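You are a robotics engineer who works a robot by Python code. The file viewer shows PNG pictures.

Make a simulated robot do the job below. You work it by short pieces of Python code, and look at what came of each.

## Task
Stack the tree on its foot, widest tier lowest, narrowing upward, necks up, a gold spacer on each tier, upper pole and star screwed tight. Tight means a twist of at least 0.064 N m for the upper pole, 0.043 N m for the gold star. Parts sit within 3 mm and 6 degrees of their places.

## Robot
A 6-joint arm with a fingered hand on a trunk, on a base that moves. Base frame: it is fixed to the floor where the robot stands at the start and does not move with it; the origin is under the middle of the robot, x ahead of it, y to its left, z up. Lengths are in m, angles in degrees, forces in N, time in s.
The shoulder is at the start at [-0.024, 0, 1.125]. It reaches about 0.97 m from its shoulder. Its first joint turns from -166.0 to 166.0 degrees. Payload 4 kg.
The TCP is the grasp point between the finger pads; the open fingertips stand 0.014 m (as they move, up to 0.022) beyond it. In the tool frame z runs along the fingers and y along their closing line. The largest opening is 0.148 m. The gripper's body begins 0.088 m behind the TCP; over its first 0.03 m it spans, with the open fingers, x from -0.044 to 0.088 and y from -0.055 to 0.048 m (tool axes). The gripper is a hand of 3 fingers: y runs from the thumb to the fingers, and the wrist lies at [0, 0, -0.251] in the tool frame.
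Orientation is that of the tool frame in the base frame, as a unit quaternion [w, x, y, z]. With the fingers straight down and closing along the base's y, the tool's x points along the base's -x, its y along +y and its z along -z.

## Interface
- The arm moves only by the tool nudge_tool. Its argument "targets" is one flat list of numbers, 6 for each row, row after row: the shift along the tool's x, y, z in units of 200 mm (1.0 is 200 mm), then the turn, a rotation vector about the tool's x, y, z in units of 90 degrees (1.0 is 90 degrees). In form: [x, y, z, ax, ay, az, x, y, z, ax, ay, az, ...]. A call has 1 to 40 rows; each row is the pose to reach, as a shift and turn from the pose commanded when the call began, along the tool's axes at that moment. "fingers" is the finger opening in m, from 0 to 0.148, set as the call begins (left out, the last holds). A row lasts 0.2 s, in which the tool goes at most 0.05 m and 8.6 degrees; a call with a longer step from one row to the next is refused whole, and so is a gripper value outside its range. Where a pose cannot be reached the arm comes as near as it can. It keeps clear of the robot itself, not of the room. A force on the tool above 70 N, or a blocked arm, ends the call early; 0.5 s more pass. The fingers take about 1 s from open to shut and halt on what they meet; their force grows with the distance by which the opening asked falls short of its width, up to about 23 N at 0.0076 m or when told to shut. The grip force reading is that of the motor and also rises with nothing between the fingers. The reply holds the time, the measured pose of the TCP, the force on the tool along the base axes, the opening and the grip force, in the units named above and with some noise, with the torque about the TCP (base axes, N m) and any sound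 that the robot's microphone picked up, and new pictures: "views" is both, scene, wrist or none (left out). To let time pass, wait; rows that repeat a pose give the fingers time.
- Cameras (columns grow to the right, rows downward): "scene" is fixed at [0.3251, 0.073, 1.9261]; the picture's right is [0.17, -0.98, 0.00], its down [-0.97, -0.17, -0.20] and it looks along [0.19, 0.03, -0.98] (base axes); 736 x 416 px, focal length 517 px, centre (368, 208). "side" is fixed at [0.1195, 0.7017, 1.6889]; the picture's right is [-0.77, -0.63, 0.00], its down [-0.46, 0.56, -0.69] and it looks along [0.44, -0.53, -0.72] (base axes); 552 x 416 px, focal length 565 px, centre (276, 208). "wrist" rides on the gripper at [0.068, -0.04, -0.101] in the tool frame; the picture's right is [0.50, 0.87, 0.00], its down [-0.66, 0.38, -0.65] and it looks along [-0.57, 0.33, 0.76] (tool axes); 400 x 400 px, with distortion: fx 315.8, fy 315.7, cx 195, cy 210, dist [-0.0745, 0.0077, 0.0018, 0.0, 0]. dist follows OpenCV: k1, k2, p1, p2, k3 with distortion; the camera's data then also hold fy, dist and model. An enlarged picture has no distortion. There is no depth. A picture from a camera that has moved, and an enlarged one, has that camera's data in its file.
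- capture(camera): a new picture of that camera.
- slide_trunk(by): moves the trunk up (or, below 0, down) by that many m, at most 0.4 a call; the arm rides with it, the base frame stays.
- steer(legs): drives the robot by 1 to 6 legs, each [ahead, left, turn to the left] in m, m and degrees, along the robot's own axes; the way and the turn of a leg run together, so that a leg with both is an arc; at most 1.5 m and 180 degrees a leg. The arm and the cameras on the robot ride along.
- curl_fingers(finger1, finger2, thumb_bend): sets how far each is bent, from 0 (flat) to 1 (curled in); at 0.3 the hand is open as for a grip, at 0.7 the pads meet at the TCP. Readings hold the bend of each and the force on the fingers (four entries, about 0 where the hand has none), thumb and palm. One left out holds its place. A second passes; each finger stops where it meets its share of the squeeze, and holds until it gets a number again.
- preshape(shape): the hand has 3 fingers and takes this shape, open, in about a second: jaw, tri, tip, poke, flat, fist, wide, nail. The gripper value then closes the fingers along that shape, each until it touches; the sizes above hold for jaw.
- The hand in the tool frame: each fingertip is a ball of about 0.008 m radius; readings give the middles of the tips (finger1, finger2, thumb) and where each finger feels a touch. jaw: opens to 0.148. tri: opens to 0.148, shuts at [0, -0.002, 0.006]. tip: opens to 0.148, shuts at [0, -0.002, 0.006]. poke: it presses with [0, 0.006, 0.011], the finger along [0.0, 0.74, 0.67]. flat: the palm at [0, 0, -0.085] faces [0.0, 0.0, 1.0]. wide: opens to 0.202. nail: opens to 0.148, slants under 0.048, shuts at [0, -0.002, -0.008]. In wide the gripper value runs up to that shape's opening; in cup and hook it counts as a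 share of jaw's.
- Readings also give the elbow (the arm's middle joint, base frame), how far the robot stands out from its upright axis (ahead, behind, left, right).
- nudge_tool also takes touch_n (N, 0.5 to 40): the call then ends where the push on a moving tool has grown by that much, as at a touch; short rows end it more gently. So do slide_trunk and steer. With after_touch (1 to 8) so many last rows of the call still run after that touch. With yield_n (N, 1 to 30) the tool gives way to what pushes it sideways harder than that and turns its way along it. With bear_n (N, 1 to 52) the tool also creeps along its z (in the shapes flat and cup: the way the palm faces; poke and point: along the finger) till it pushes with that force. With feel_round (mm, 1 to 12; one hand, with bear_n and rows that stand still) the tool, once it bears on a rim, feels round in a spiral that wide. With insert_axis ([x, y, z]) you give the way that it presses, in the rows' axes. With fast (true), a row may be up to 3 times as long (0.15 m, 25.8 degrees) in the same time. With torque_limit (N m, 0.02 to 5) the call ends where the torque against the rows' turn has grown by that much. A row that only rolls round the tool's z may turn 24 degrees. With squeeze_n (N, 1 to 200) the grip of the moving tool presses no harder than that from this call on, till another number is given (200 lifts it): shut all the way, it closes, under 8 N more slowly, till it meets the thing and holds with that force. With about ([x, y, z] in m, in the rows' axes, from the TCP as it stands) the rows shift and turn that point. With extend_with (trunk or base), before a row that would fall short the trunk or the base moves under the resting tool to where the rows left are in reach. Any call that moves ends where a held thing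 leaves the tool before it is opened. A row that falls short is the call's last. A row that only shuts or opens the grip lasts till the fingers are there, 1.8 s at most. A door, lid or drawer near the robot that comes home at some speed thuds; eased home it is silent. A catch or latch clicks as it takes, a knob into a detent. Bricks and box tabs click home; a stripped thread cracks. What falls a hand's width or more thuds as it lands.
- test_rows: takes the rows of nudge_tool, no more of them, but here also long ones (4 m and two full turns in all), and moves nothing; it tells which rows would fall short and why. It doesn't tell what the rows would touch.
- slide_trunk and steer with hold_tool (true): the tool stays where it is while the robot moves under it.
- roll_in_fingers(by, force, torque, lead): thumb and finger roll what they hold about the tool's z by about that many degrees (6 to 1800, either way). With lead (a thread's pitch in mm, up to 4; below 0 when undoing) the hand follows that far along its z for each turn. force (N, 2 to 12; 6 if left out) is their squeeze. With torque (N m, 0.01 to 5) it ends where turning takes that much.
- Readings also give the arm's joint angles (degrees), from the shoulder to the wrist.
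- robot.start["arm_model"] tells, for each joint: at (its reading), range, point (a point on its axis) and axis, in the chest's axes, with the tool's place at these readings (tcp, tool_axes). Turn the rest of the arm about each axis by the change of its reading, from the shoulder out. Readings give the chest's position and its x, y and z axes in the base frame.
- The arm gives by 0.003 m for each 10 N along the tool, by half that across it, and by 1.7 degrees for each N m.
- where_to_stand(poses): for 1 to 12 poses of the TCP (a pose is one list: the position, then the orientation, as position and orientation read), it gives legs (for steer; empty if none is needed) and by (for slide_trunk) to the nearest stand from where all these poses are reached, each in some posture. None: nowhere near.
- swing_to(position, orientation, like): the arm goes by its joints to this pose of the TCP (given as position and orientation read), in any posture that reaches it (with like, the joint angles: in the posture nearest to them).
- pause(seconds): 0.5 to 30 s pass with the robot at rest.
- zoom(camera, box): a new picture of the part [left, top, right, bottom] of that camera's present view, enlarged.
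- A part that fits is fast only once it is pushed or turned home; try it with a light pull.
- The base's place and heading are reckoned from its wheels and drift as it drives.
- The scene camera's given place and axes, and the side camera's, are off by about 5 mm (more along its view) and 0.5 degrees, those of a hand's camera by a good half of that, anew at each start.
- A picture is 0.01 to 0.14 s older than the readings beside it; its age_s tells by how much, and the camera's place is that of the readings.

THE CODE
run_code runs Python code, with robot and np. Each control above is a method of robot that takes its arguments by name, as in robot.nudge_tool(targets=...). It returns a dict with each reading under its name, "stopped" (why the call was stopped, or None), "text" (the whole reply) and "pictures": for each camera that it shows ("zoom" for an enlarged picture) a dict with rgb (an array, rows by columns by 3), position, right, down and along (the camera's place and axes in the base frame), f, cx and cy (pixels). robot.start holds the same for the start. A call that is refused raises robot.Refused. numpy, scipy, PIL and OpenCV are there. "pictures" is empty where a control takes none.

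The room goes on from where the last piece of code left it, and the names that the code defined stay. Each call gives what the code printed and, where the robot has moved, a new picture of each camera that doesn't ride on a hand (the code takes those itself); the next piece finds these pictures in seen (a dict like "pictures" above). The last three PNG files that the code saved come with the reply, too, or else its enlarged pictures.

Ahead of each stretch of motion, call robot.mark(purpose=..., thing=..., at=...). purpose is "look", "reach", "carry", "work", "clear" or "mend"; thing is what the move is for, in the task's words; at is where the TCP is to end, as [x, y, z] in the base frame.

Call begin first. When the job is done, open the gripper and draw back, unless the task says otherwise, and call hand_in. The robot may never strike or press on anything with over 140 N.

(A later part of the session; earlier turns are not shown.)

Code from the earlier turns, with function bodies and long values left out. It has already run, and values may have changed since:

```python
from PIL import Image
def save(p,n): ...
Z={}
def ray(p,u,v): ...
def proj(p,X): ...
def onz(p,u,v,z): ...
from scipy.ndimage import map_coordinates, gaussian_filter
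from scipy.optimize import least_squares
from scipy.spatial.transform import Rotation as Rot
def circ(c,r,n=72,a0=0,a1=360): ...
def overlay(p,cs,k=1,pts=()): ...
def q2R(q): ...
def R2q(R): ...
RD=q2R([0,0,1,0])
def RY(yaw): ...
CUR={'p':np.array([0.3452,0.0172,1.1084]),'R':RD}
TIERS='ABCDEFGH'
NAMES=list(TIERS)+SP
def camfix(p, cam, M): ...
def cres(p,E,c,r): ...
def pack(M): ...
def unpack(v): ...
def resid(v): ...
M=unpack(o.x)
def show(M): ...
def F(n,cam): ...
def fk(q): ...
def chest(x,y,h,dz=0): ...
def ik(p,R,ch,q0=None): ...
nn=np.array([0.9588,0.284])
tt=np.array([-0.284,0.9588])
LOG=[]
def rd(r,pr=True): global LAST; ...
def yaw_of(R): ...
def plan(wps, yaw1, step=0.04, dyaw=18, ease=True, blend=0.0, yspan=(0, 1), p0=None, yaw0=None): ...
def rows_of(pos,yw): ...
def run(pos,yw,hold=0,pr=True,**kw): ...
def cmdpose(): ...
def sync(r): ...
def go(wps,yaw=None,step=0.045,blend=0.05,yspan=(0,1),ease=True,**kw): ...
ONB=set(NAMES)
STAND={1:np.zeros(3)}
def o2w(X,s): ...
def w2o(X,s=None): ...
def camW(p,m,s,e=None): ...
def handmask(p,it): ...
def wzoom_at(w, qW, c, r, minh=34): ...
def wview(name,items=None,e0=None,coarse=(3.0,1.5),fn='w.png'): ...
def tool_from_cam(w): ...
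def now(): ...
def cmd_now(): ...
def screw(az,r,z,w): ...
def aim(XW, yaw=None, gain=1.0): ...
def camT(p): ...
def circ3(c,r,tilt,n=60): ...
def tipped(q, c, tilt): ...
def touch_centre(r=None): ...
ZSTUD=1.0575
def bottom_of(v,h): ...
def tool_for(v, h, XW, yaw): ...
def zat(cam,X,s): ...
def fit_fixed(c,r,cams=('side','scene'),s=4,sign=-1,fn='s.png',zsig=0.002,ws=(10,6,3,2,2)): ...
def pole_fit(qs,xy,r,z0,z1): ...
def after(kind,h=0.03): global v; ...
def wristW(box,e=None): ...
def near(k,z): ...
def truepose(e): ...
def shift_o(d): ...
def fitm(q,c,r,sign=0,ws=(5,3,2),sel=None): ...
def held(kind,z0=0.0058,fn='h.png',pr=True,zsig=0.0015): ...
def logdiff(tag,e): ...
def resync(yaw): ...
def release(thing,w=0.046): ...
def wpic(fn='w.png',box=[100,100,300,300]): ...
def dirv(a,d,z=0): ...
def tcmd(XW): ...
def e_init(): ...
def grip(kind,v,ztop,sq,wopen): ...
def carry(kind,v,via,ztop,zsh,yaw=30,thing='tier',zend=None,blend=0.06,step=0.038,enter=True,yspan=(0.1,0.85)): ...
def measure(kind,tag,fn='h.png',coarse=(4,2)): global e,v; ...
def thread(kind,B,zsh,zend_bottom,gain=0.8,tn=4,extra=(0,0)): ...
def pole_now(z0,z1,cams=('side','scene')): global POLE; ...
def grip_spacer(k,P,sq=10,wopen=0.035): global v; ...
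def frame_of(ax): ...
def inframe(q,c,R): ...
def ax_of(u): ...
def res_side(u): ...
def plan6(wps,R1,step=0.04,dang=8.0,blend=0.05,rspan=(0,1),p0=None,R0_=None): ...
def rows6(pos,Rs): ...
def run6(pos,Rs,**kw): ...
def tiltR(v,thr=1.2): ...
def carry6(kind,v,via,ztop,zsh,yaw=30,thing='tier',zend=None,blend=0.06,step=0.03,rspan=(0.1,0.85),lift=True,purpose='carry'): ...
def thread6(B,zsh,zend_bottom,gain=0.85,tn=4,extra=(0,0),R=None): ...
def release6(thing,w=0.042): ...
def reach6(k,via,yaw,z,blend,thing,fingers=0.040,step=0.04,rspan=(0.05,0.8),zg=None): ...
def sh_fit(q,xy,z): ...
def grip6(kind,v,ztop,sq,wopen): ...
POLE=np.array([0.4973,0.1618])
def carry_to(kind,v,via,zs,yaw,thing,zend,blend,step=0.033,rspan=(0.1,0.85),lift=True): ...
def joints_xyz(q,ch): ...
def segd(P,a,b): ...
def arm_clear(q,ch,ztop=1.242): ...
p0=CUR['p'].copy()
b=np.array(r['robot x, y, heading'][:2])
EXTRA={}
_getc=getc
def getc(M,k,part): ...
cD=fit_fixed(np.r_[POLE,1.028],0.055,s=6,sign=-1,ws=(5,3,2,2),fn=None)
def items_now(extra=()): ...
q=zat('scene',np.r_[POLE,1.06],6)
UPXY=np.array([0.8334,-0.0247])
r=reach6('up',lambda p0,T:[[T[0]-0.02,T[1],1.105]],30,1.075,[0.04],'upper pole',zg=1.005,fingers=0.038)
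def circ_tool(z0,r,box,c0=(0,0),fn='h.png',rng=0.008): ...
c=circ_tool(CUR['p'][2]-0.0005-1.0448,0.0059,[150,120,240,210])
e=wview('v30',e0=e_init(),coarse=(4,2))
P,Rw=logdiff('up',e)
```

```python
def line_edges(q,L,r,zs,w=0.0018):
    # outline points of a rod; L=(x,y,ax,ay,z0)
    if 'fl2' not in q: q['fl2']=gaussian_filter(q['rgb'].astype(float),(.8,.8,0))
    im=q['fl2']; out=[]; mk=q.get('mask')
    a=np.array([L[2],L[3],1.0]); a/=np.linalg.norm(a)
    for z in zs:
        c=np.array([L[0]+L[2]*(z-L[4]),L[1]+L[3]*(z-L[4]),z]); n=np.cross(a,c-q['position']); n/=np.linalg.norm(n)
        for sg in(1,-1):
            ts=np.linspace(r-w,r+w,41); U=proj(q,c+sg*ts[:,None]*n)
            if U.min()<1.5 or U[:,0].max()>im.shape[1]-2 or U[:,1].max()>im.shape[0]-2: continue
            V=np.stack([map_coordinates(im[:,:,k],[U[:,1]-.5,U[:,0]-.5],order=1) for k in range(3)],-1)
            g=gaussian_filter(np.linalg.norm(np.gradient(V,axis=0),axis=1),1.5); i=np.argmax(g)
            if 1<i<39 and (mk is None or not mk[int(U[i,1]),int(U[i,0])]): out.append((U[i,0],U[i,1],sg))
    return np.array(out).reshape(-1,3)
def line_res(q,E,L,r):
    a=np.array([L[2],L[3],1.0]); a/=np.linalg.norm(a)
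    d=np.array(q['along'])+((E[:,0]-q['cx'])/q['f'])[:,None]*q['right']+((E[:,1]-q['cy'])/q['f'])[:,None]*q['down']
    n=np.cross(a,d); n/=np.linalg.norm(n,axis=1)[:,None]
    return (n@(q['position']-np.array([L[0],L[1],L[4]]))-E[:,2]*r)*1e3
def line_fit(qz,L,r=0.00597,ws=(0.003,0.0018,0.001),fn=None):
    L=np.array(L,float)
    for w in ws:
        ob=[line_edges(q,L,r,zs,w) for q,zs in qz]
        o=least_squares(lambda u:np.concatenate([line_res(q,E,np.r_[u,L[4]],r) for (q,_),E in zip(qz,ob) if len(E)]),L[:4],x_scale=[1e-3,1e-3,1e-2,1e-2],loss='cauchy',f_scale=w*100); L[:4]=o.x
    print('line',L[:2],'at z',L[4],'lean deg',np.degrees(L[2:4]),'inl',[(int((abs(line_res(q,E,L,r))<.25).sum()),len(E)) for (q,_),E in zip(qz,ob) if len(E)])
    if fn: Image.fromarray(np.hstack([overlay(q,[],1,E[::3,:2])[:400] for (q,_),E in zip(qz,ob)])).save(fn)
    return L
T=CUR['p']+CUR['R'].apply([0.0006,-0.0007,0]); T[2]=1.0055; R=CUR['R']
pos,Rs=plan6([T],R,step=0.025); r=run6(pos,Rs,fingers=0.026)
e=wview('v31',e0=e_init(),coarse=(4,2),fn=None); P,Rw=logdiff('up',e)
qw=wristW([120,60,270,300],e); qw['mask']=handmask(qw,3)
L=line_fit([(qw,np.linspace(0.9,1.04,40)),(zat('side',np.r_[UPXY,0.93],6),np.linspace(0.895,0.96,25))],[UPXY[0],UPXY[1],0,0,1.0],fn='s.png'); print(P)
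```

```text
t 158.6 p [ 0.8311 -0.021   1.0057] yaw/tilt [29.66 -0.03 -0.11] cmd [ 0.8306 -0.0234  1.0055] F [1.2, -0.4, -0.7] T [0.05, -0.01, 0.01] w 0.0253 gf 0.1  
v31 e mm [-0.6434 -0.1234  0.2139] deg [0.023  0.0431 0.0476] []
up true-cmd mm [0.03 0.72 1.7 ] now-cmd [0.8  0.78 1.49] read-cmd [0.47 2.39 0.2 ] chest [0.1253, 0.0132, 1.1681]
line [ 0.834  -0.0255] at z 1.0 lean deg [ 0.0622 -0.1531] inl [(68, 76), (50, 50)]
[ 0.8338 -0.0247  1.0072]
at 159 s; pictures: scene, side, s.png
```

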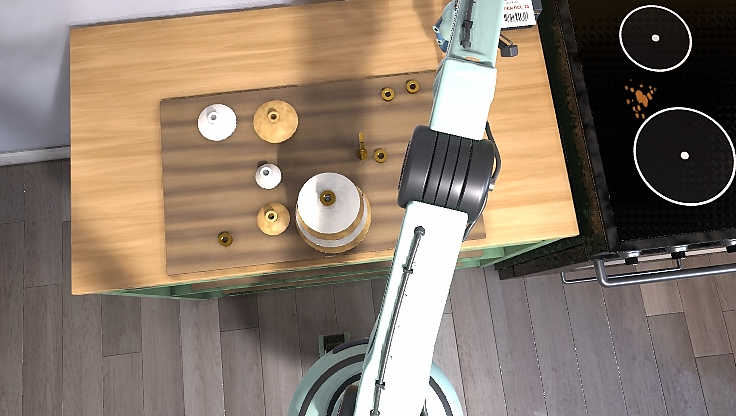

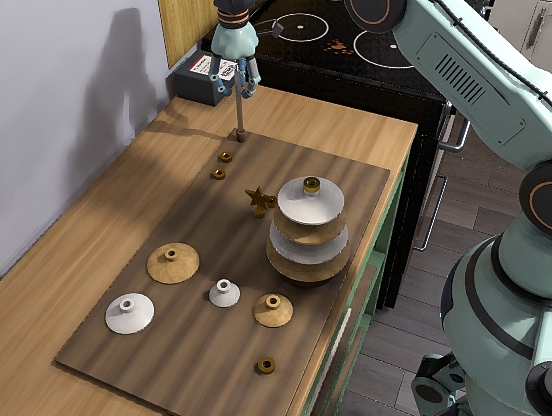

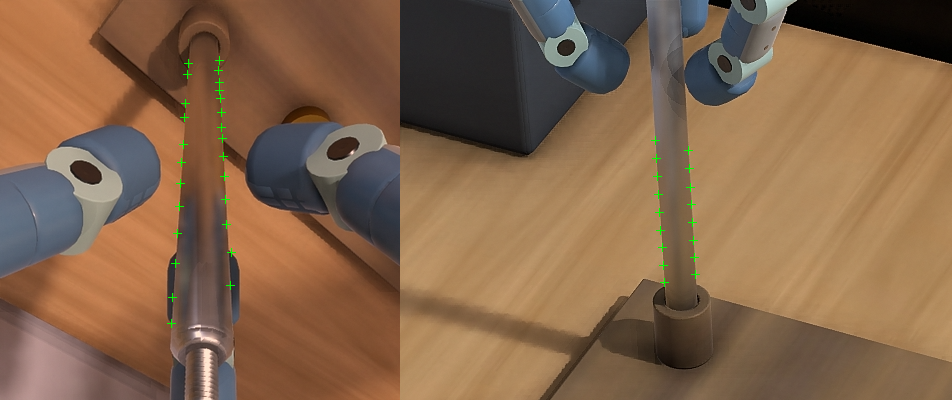

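```python
R=CUR['R']; T=CUR['p']+[0.0001,-0.0006,0]
r=run6([T]*4,[R]*4,fingers=0.0,squeeze_n=14)
print({k:r[k] for k in('finger forces','fingertips','touch','mean force') if k in r})
zg=now()[0][2]
qw=wristW([120,60,270,300],e_init()); qw['mask']=handmask(qw,3)
L=line_fit([(qw,np.linspace(0.9,1.04,40)),(zat('side',np.r_[UPXY,0.93],6),np.linspace(0.895,0.96,25))],[UPXY[0],UPXY[1],0,0,1.0],fn='s.png')
if r['grip_force']>5:
    robot.mark(purpose='carry',thing='upper pole',at=[0.494,0.161,1.2])
    r=run6([T+[0,0,z] for z in(0.004,0.011,0.019,0.027,0.036)],[R]*5)
    print({k:r[k] for k in('finger forces','touch') if k in r},r['joint angles'])
    Z['up_side']=zat('side',np.r_[UPXY,0.93],6); save(Z['up_side'],'s2.png'); wpic(box=[100,20,300,320])
```

```text
t 160.4 p [ 0.8319 -0.0232  1.0047] yaw/tilt [29.66 -0.06 -0.22] cmd [ 0.8307 -0.024   1.0055] F [0.7, -0.2, -0.3] T [0.04, -0.03, 0.01] w 0.007 gf 13.5  
{'finger forces': [13.3, 13.1, 0.1, 0.1, 12.8, 0.0], 'fingertips': [[0.0086, 0.0063, 0.0063], [-0.0111, 0.0057, 0.0045], [0.0005, -0.0101, 0.0052]], 'touch': [[0.0049, 0.0039, 0.0068], [-0.006, 0.0042, 0.005], [-0.0001, -0.0046, 0.0046]], 'mean force': [-0.09, 0.02, -0.2]}
line [ 0.8342 -0.0237] at z 1.0 lean deg [0.0306 0.6352] inl [(45, 59), (49, 50)]
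t 161.8 p [ 0.8309 -0.0241  1.0411] yaw/tilt [29.66 -0.06 -0.22] cmd [ 0.8307 -0.024   1.0415] F [0.0, 0.0, -0.4] T [-0.01, -0.03, 0.0] w 0.007 gf 14.6  
{'finger forces': [13.3, 13.1, 0.0, 0.0, 13.0, 0.0], 'touch': [[0.0054, 0.004, 0.0058], [-0.006, 0.0037, 0.0046], [0.0002, -0.004, 0.0057]]} [17.4, 52.6, 0.0, 47.4, 1.2, 75.8, -124.0]
at 162 s; pictures: scene, side, s.png, s2.png, w.png
```

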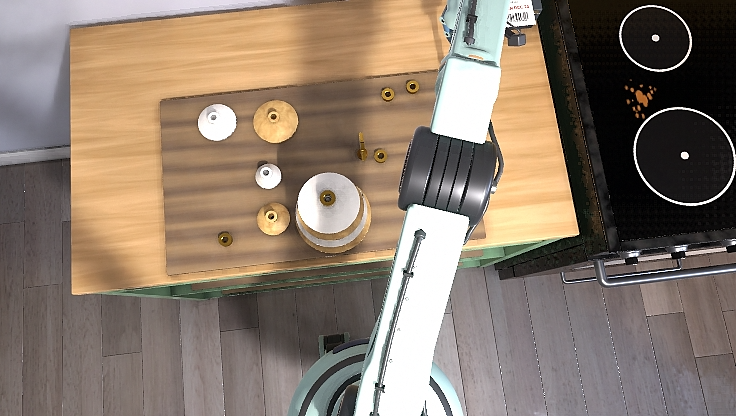

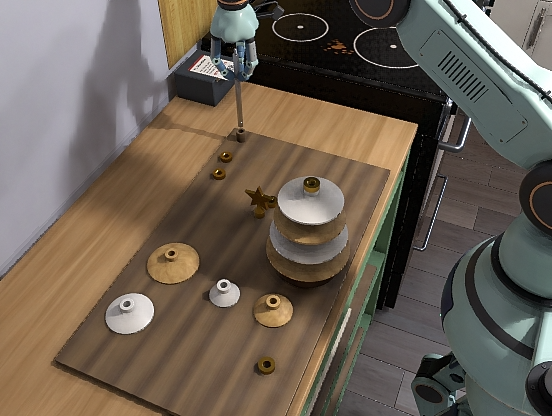

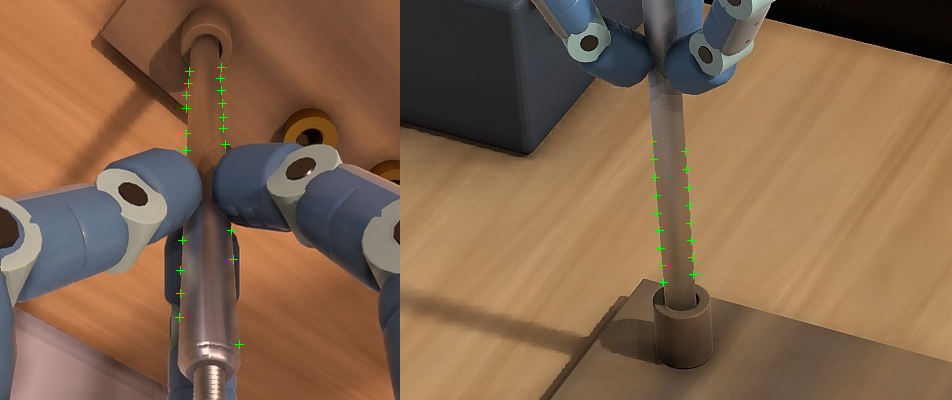

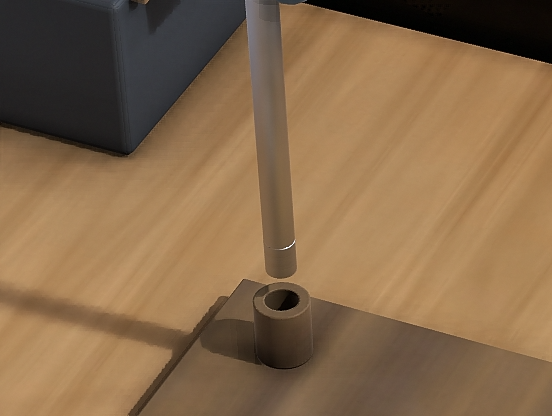

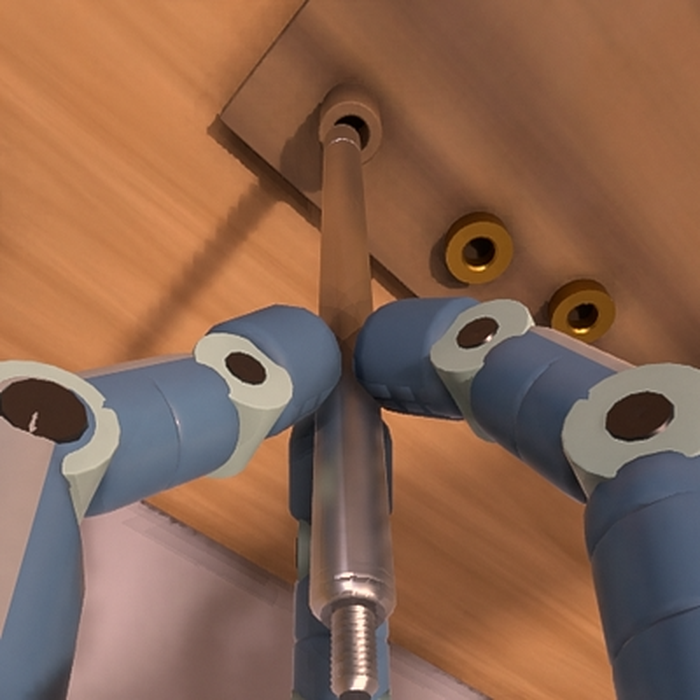

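```python
e=e_init(); P,Rw=truepose(e)
qw=wristW([130,20,270,300],e); qw['mask']=handmask(qw,3); qs=Z['up_side']
L=line_fit([(qw,np.r_[np.linspace(0.915,1.01,30),np.linspace(1.05,1.075,10)]),(qs,np.linspace(0.905,1.0,30))],[UPXY[0],UPXY[1],0,0.01,1.04],fn='s.png'); print(P)
def rod_end(q,L,zg,r=0.00597):
    # height of the rod's lower end from its near edge
    im=gaussian_filter(q['rgb'].astype(float),(.8,.8,0)); zs=np.linspace(zg-.008,zg+.008,161); G=0
    for da in(-25,-12,0,12,25):
        c=np.array([[L[0]+L[2]*(z-L[4]),L[1]+L[3]*(z-L[4]),z] for z in zs]); d=q['position'][:2]-c[0,:2]; a=np.degrees(np.arctan2(d[1],d[0]))+da
        U=proj(q,c+dirv(a,r))-.5; V=np.stack([map_coordinates(im[:,:,k],[U[:,1],U[:,0]],order=1) for k in range(3)],-1); G=G+np.linalg.norm(np.gradient(V,axis=0),axis=1)
    G=gaussian_filter(G,2); pk=[i for i in range(1,160) if G[i]>G[i-1] and G[i]>G[i+1] and G[i]>.4*G.max()]
    return [(round(zs[i],4),round(G[i],1)) for i in pk]
print(rod_end(qs,L,0.898))
```

```text
line [ 0.8338 -0.0242] at z 1.04 lean deg [-0.2091  0.9727] inl [(62, 72), (59, 60)]
[ 0.8332 -0.0263  1.0409]
[(np.float64(0.8945), np.float64(34.2)), (np.float64(0.8984), np.float64(31.0)), (np.float64(0.9002), np.float64(50.6))]
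at 162 s; pictures: s.png
```

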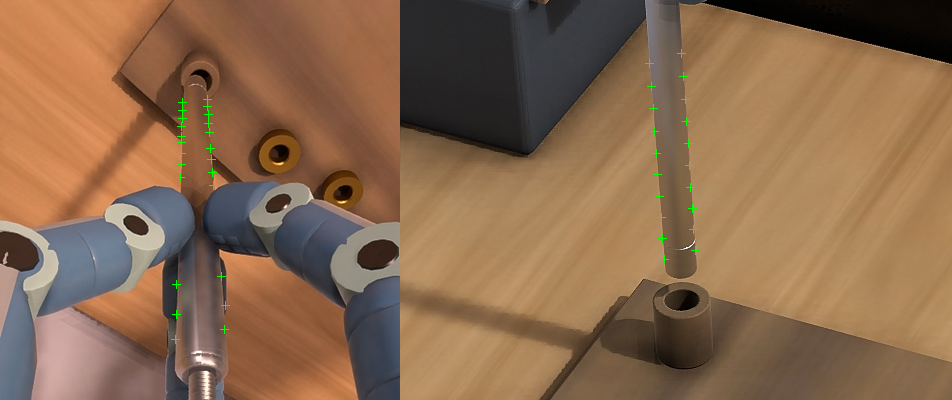

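```python
POLE=np.array([0.4973,0.1619])
LEN_BELOW=0.1437
tipW=np.array([L[0]+L[2]*(0.8974-L[4]),L[1]+L[3]*(0.8974-L[4]),0.8974]); off=tipW-P; print('tip offset',off)
T=tcmd(np.r_[POLE,1.0755]-off); R=RY(30); p0=CUR['p'].copy()
robot.mark(purpose='carry',thing='upper pole',at=[float(T[0]),float(T[1]),1.2])
pos,Rs=plan6([p0+[-0.025,0.012,0.06],[0.60,0.10,1.245],T+[0,0,0.022],T+[0,0,0.008]],R,step=0.03,blend=[0.03,0.07,0.012])
pos+=[T+[0,0,0.003],T]; Rs+=[R]*2
txt=robot.test_rows(targets=rows6(pos,Rs))['text']; print(len(pos),txt)
if txt.startswith('every'):
    r=run6(pos,Rs)
    e=wview('v32',items=items_now(['top4','rimD']),e0=e_init(),coarse=(4,2),fn='w.png'); P,Rw=logdiff('pole hover',e)
    qw=wristW([130,20,270,300],e); qw['mask']=handmask(qw,3); qs=zat('side',np.r_[POLE,1.11],6); save(qs,'s2.png')
    L=line_fit([(qw,np.r_[np.linspace(1.095,1.19,30),np.linspace(1.225,1.25,10)]),(qs,np.linspace(1.085,1.165,30))],[POLE[0],POLE[1],0,0.015,1.0755],fn='s.png'); print(P,POLE,rod_end(qs,L,1.077))
```

```text
tip offset [ 0.0011 -0.0004 -0.1435]
22 every row is in reach
fingertips at the last pose, as now bent (base frame): [[0.481, 0.163, 1.213], [0.499, 0.173, 1.214], [0.497, 0.155, 1.214]]
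t 166.7 p [0.4917 0.1627 1.219 ] yaw/tilt [29.66 -0.06 -0.22] cmd [0.4923 0.1622 1.2195] F [-0.3, 0.0, -0.2] T [0.01, -0.02, -0.01] w 0.0076 gf 14.1  
v32 e mm [-1.529   0.4489 -0.5261] deg [-0.0229  0.0801  0.0612] ['Gr32', 'Gt41', 's2t23', 's5t43', 's7t39', 'rimDx38']
pole hover true-cmd mm [-1.21  0.96 -0.43] now-cmd [0.53 0.51 0.18] read-cmd [-0.6   0.49 -0.52] chest [0.1252, 0.0131, 1.1681]
line [0.4951 0.1626] at z 1.0755 lean deg [0.2591 0.8703] inl [(71, 71), (55, 59)]
[0.4954 0.1634 1.2191] [0.4973 0.1619] [(np.float64(1.0763), np.float64(71.2))]
at 167 s; pictures: scene, side, w.png, s2.png, s.png
```

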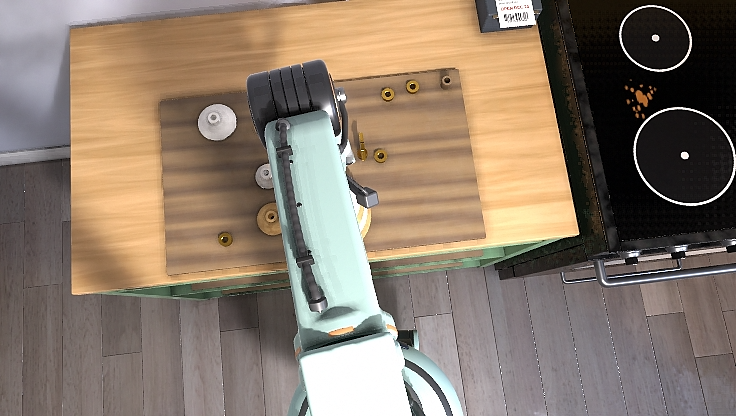

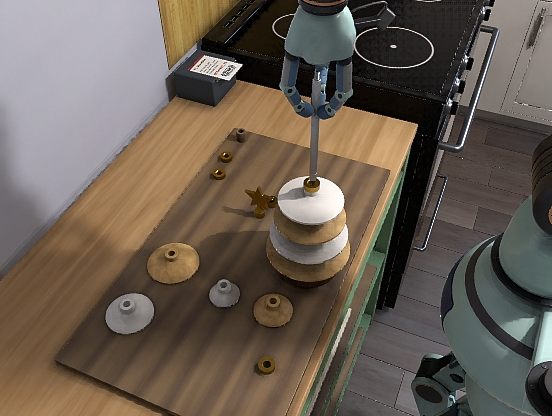

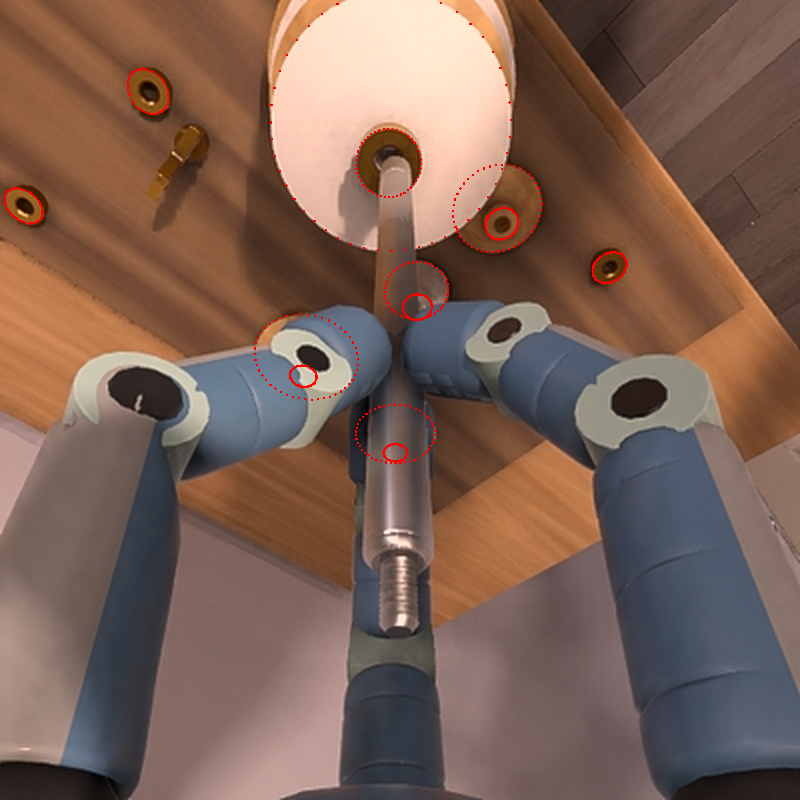

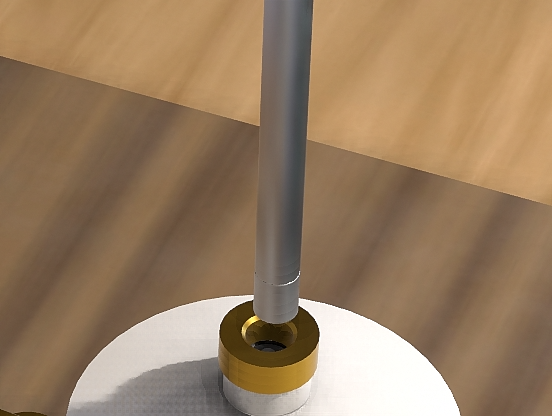

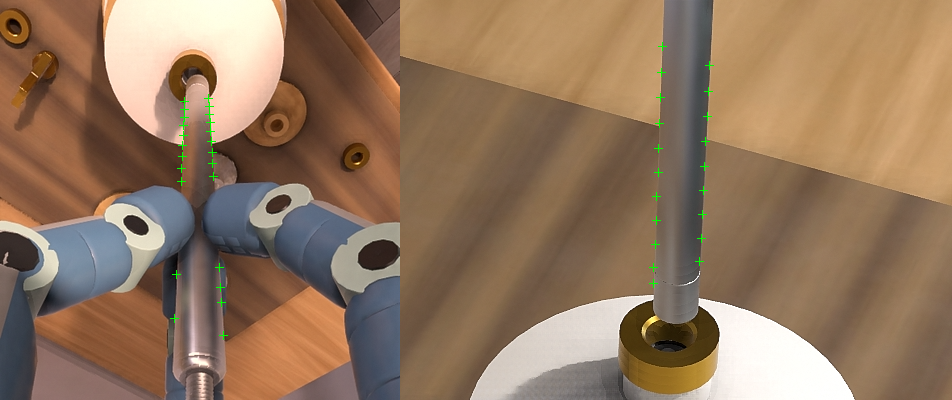

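```python
TGT=np.array([0.4975,0.1618])
def rod_fix(L,zt,P,ztarget,glean=1.0,gxy=1.0):
    tip=np.array([L[0]+L[2]*(zt-L[4]),L[1]+L[3]*(zt-L[4]),zt])
    dR=Rot.from_rotvec(glean*np.array([L[3],-L[2],0]))
    new=np.r_[tip[:2]+gxy*(TGT-tip[:2]),ztarget]+dR.apply(P-tip)
    return CUR['p']+shift_o(new-P), dR*CUR['R']
def rod_meas(tag,zt):
    global e,P,L
    e=wview(tag,items=items_now(['rimD']),e0=e_init(),coarse=(4,2),fn=None); P,Rw=logdiff(tag,e)
    qw=wristW([130,20,270,300],e); qw['mask']=handmask(qw,3); qs=zat('side',np.r_[POLE,1.105],6)
    L=line_fit([(qw,np.r_[np.linspace(max(zt+.015,1.085),P[2]-.028,30),np.linspace(P[2]+.006,P[2]+.031,10)]),(qs,np.linspace(max(zt+.008,1.075),P[2]-.045,30))],[TGT[0],TGT[1],0,0,zt],fn='s.png'); print('tool',P)
    return qs
T,R=rod_fix(L,1.0763,P,1.068); Rm=CUR['R']*Rot.from_rotvec((CUR['R'].inv()*R).as_rotvec()*0.7)
r=run6([T+[0,0,0.004],T+[0,0,0.0012],T],[Rm,R,R])
qs=rod_meas('v33',1.068); print(rod_end(qs,L,1.068))
```

```text
t 167.5 p [0.4938 0.1585 1.2095] yaw/tilt [29.8  -0.52  0.73] cmd [0.4941 0.1593 1.2112] F [0.6, -0.1, -0.5] T [0.01, 0.01, -0.01] w 0.0076 gf 13.8  
v33 e mm [-0.728  -0.2413 -0.3891] deg [-0.0869  0.0285  0.132 ] ['Gr30', 'Hr16', 'Gt39', 's2t23', 's5t44', 's7t34', 'rimDx36']
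v33 true-cmd mm [-0.64  0.38 -0.94] now-cmd [ 0.29  0.68 -0.43] read-cmd [-0.26 -0.75 -1.72] chest [0.1253, 0.0132, 1.1681]
line [0.4981 0.1612] at z 1.068 lean deg [-0.0228  0.0062] inl [(67, 70), (56, 60)]
tool [0.4978 0.1599 1.2103]
[(np.float64(1.0632), np.float64(18.8)), (np.float64(1.067), np.float64(45.6))]
at 168 s; pictures: scene, side, s.png
```

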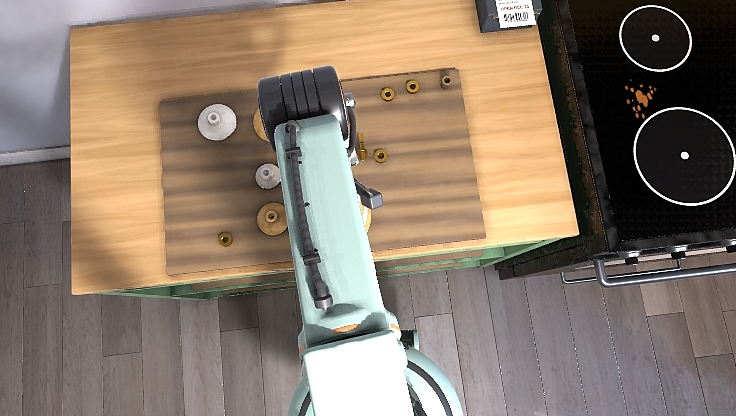

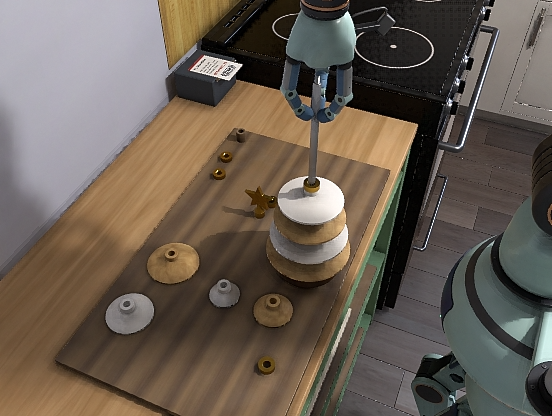

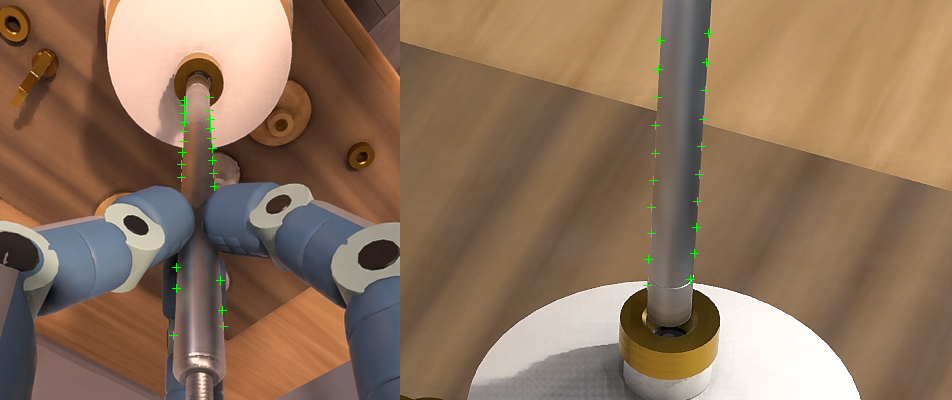

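```python
R=CUR['R']; p0=CUR['p']+[-0.0006,0.0005,0]; ZTOOL0=P[2]-1.067
zs=[0,-0.001,-0.002,-0.0032,-0.0046,-0.006,-0.0075,-0.009,-0.010,-0.011,-0.012,-0.013,-0.014,-0.015,-0.0165,-0.018,-0.0195]
r=run6([p0+[0,0,z] for z in zs],[R]*len(zs),touch_n=2.5); CUR['R']=R
print(r['text'].split('chest axes')[-1]); print({k:r[k] for k in('finger forces','touch') if k in r})
qs=rod_meas('v34',1.057); print('tip z',P[2]-ZTOOL0); save(zat('side',np.r_[POLE,1.075],6),'s2.png')
```

```text
t 171.5 p [0.493  0.1601 1.193 ] yaw/tilt [29.8  -0.52  0.73] cmd [0.4932 0.1597 1.1925] F [-0.3, 0.2, -2.2] T [-0.02, 0.01, 0.0] w 0.007 gf 12.2 STOP stopped in row 17: the force on the tool changed by as much as was asked; the commanded pose now lies on the row's line, as far along as the tool got
: [[0.9697, 0.2324, -0.0748], [-0.233, 0.9725, -0.0001], [0.0727, 0.0175, 0.9972]]
stops so far: 1
stopped in row 17: the force on the tool changed by as much as was asked; the commanded pose now lies on the row's line, as far along as the tool got
{'finger forces': [11.2, 12.1, 0.0, 0.1, 9.2, 0.1], 'touch': [[0.0049, 0.0031, 0.0057], [-0.0061, 0.004, 0.0052], [-0.0007, -0.0042, 0.0063]]}
v34 e mm [-0.8437  1.3312 -0.9545] deg [-0.0658 -0.0002  0.1626] ['Gr28', 'Gt36', 's2t22', 's5t44', 'rimDx38']
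v34 true-cmd mm [-0.65  0.36  1.25] now-cmd [ 0.39 -0.97  2.28] read-cmd [-0.16  0.37  0.54] chest [0.1253, 0.0133, 1.1681]
line [0.4972 0.1619] at z 1.057 lean deg [ 0.0161 -0.0404] inl [(64, 68), (57, 60)]
tool [0.4968 0.1604 1.1937]
tip z 1.0504291712031653
at 172 s; pictures: scene, side, s.png, s2.png
```

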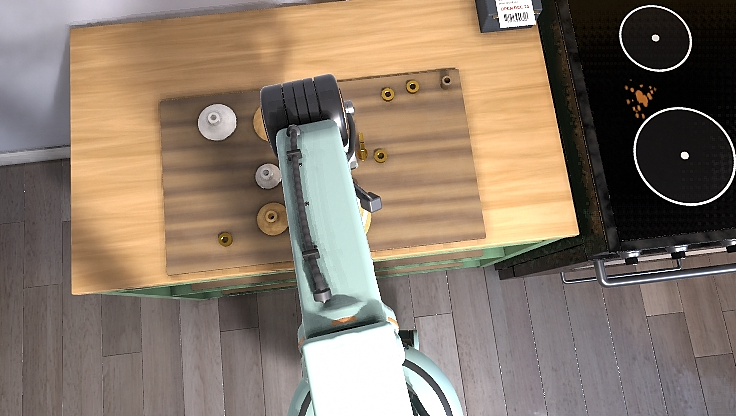

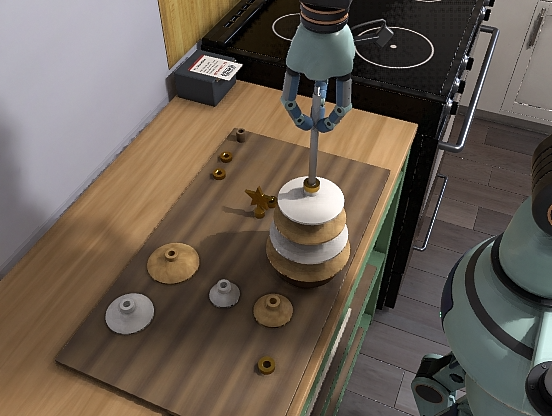

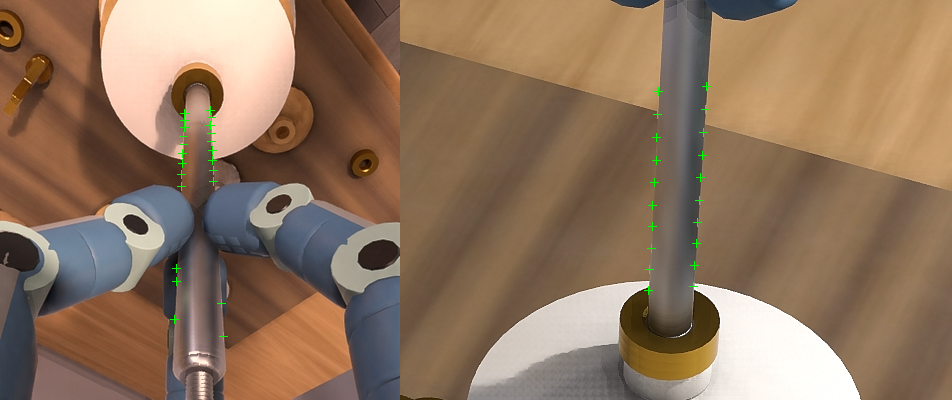

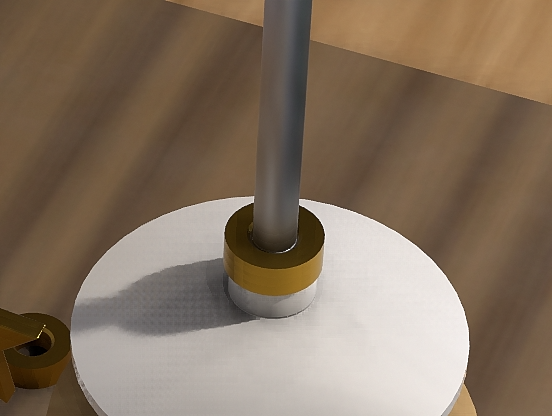

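```python
def top_pic():
    return zat('side',np.r_[POLE,1.225],6)
Z['tp0']=top_pic()
robot.mark(purpose='work',thing='upper pole',at=[float(x) for x in CUR['p']-[0,0,0.005]])
r=robot.roll_in_fingers(by=360,force=6,torque=0.085,lead=1.0); print(r['text'])
LAST=r; LOG.append({k:v for k,v in r.items() if k!='pictures'})
Z['tp1']=top_pic()
Image.fromarray(np.hstack([Z['tp0']['rgb'][:,126:426],Z['tp1']['rgb'][:,126:426]])).resize((1200,832),Image.LANCZOS).save('s.png')
save(zat('side',np.r_[POLE,1.075],6),'s2.png'); wpic(box=[100,20,300,320])
```

```text
t: 189.9
position: [0.4926, 0.1614, 1.1918]
orientation: [-0.004, 0.966, 0.257, 0.005]
wrist_force: [0.2, -0.5, -0.2]
mean force: [-0.06, -0.24, 0.04]
ft_torque: [0.0, -0.03, -0.02]
grip_width: 0.0134
grip_force: 0.1
shape: tip
bend: [0.66, 0.66, 0.66]
finger forces: [0.1, 0.1, 0.1, 0.0, 0.1, 0.0]
fingertips: [[0.0131, 0.0088, 0.0062], [-0.0133, 0.0079, 0.0052], [-0.0003, -0.0147, 0.0058]]
joint angles: [-9.5, -5.3, 0.0, 113.7, -0.3, 66.7, 83.3]
elbow: [0.186, 0.0278, 1.541]
trunk travel left (down, up): [-0.313, 0.004]
robot x, y, heading: [0.1634, 0.0215, 13.4]
stands out: [0.434, 0.26, 0.348, 0.26]
chest position: [0.1253, 0.0132, 1.1681]
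chest axes: [[0.9698, 0.2324, -0.0747], [-0.233, 0.9725, 0.0], [0.0727, 0.0174, 0.9972]]
stops so far: 1
fingers rolled: 360.0
strokes: 3
at 190 s; pictures: scene, side, s.png, s2.png, w.png
```

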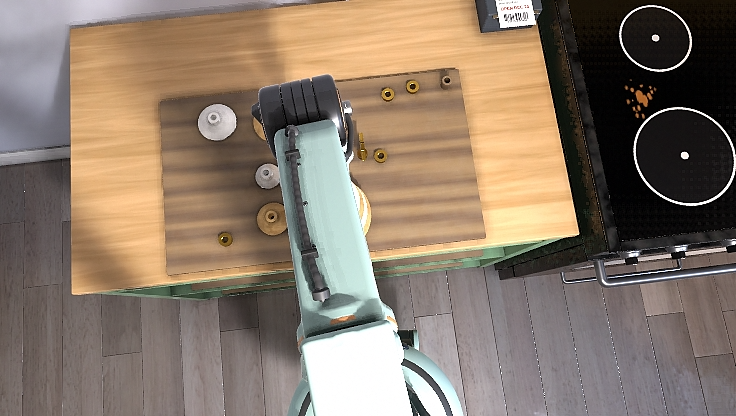

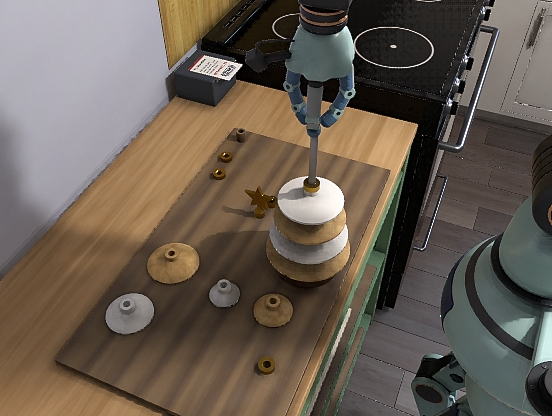

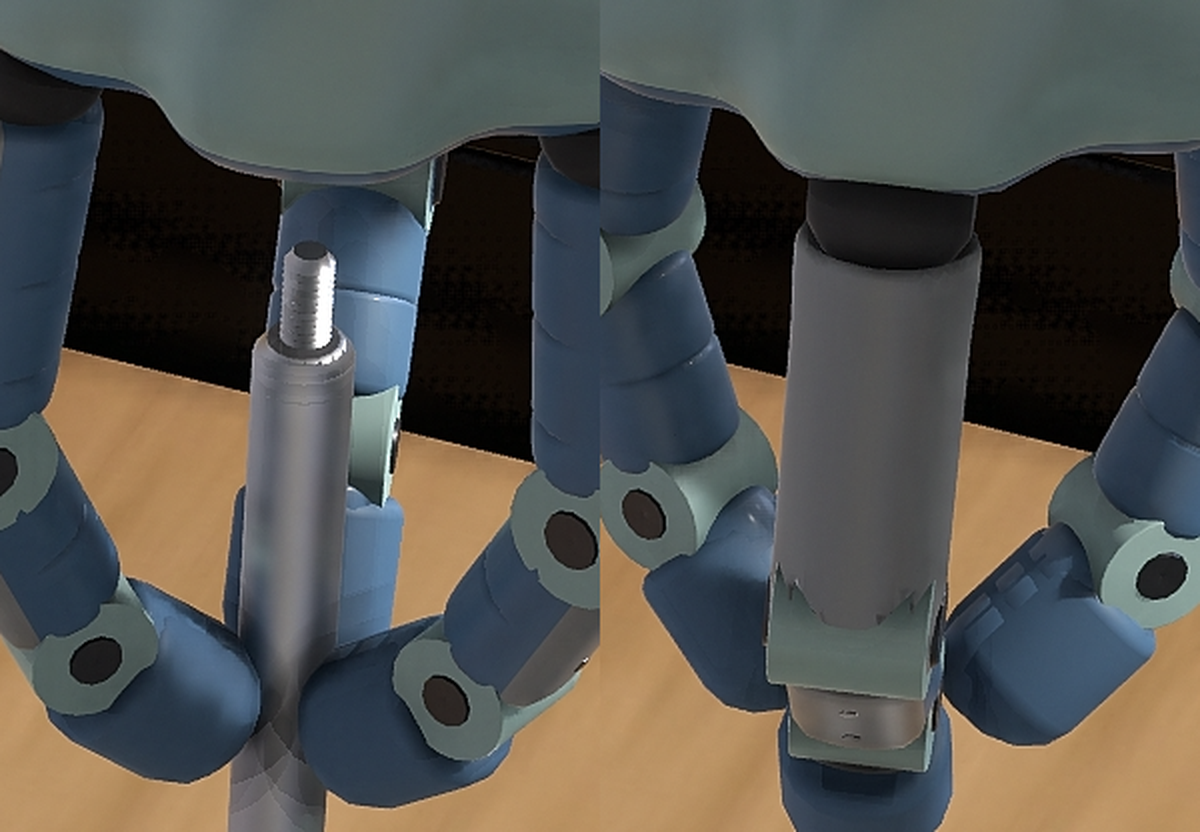

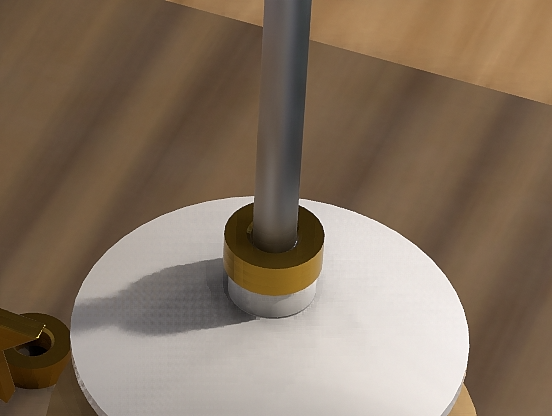

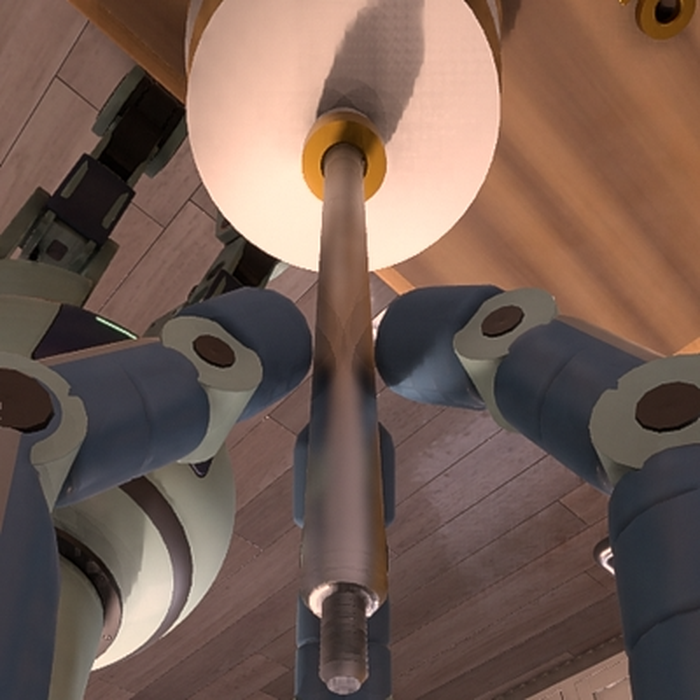

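```python
CUR['R']=q2R(LAST['orientation']); CUR['p']=np.array(LAST['position']); CUR['p']=cmd_now(); CUR['yaw']=-150
print('cmd',CUR['p'],(CUR['R']*RD.inv()).as_euler('zyx',degrees=True), 'tool z axis',CUR['R'].apply([0,0,1]))
e=wview('v35',items=items_now(['rimD','top4']),e0=e_init(),coarse=(5,3,2),fn='w.png'); P,Rw=logdiff('v35',e)
qw=wristW([130,20,270,300],e); qw['mask']=handmask(qw,3); qs=zat('side',np.r_[POLE,1.105],6)
L=line_fit([(qw,np.r_[np.linspace(1.085,P[2]-.028,30),np.linspace(P[2]+.006,P[2]+.031,10)]),(qs,np.linspace(1.075,P[2]-.045,30))],[TGT[0],TGT[1],0,0,P[2]-.006],fn=None); print('tool',P,'tips centre',P+Rw.apply([0,0,.006]))
def z_on_axis(q,u,v,xy):
    o,d=ray(q,u,v); t=(xy-o[:2])@d[:2]/(d[:2]@d[:2]); return (o+t*d)
print('stud tip before',z_on_axis(Z['tp0'],126+310/2,251/2,POLE),'shoulder',z_on_axis(Z['tp0'],126+306/2,342/2,POLE))
```

```text
cmd [0.4935 0.1624 1.1923] [-150.2014   -0.436     0.5905] tool z axis [ 0.0076  0.0103 -0.9999]
v35 e mm [-1.6912 -3.268  -0.7186] deg [ 0.0108 -0.0504 -0.0807] ['s5t26', 'rimDx40']
v35 true-cmd mm [-0.94 -1.72 -0.13] now-cmd [0.74 1.47 0.63] read-cmd [-0.88 -0.99 -0.48] chest [0.1253, 0.0132, 1.1681]
line [0.4972 0.162 ] at z 1.1861494625350295 lean deg [-0.0314  0.0888] inl [(62, 70), (57, 60)]
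tool [0.4969 0.1609 1.1921] tips centre [0.4969 0.161  1.1862]
stud tip before [0.4972 0.1618 1.2478] shoulder [0.4971 0.1618 1.2354]
at 190 s; pictures: scene, side, w.png
```

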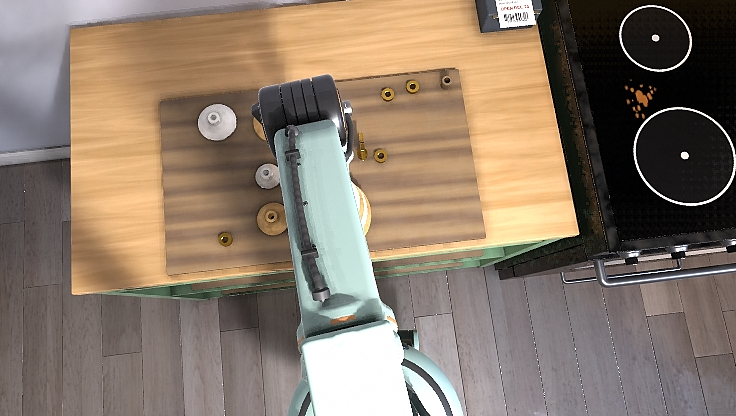

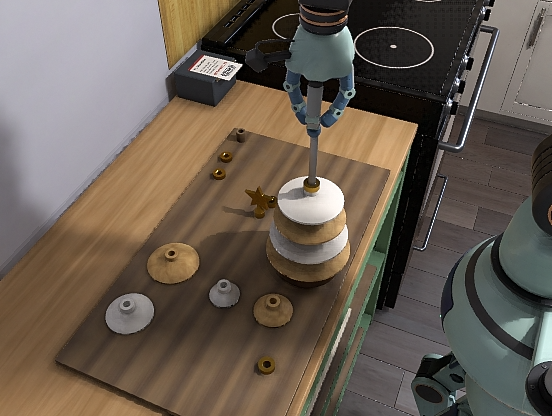

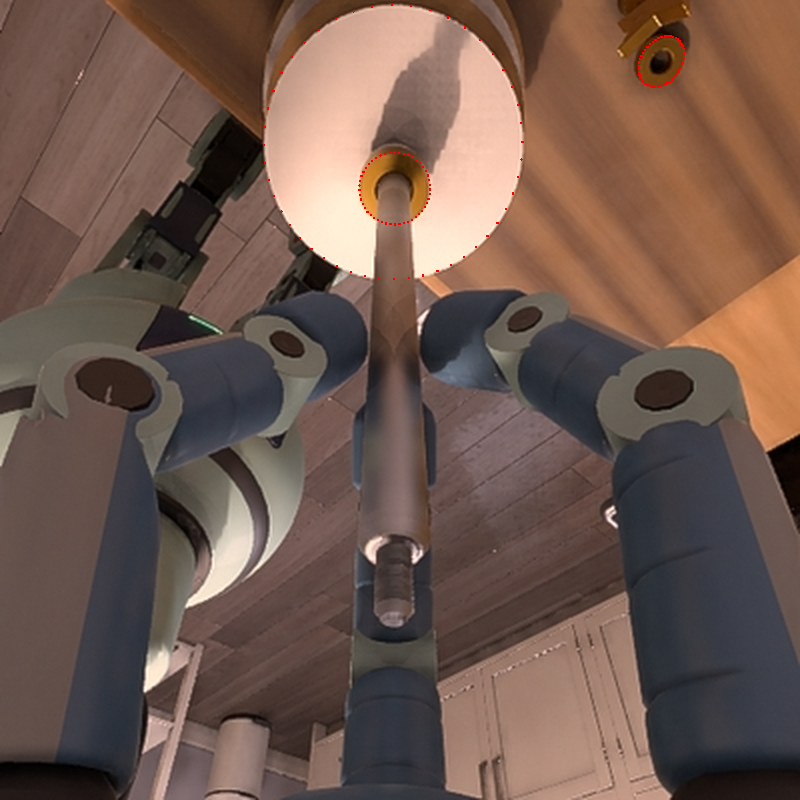

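```python
r=robot.roll_in_fingers(by=1800,force=8,torque=0.09,lead=1.0); print(r['text'])
LAST=r; LOG.append({k:v for k,v in r.items() if k!='pictures'})
Z['tp1']=top_pic()
Image.fromarray(np.hstack([Z['tp0']['rgb'][:,126:426],Z['tp1']['rgb'][:,126:426]])).resize((1200,832),Image.LANCZOS).save('s.png')
wpic(box=[100,20,300,320])
```

```text
t: 277.4
position: [0.4939, 0.1608, 1.1839]
orientation: [-0.007, 0.944, -0.33, 0.01]
wrist_force: [0.0, -0.7, 0.2]
mean force: [0.14, -0.85, 0.58]
ft_torque: [0.01, -0.03, 0.02]
grip_width: 0.0125
grip_force: 0.1
shape: tip
bend: [0.68, 0.68, 0.66]
finger forces: [0.4, 0.9, 0.1, 0.1, 0.3, 0.0]
fingertips: [[0.0132, 0.0035, 0.0045], [-0.0088, 0.0103, 0.0057], [-0.0005, -0.0135, 0.0054]]
touch: [[0.0062, 0.0013, 0.0049], [-0.005, 0.0034, 0.0054], [-0.0011, -0.0063, 0.0049]]
joint angles: [-10.0, -5.3, 0.0, 115.1, -1.0, 64.6, 152.3]
elbow: [0.186, 0.0278, 1.541]
trunk travel left (down, up): [-0.313, 0.004]
robot x, y, heading: [0.1634, 0.0215, 13.4]
stands out: [0.455, 0.26, 0.348, 0.26]
chest position: [0.1253, 0.0131, 1.1681]
chest axes: [[0.9698, 0.2324, -0.0747], [-0.233, 0.9725, 0.0], [0.0726, 0.0174, 0.9972]]
stops so far: 1
fingers rolled: 1138.0
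strokes: 10
stopped: the twist at the wrist rose to the torque asked for
at 277 s; pictures: scene, side, s.png, w.png
```

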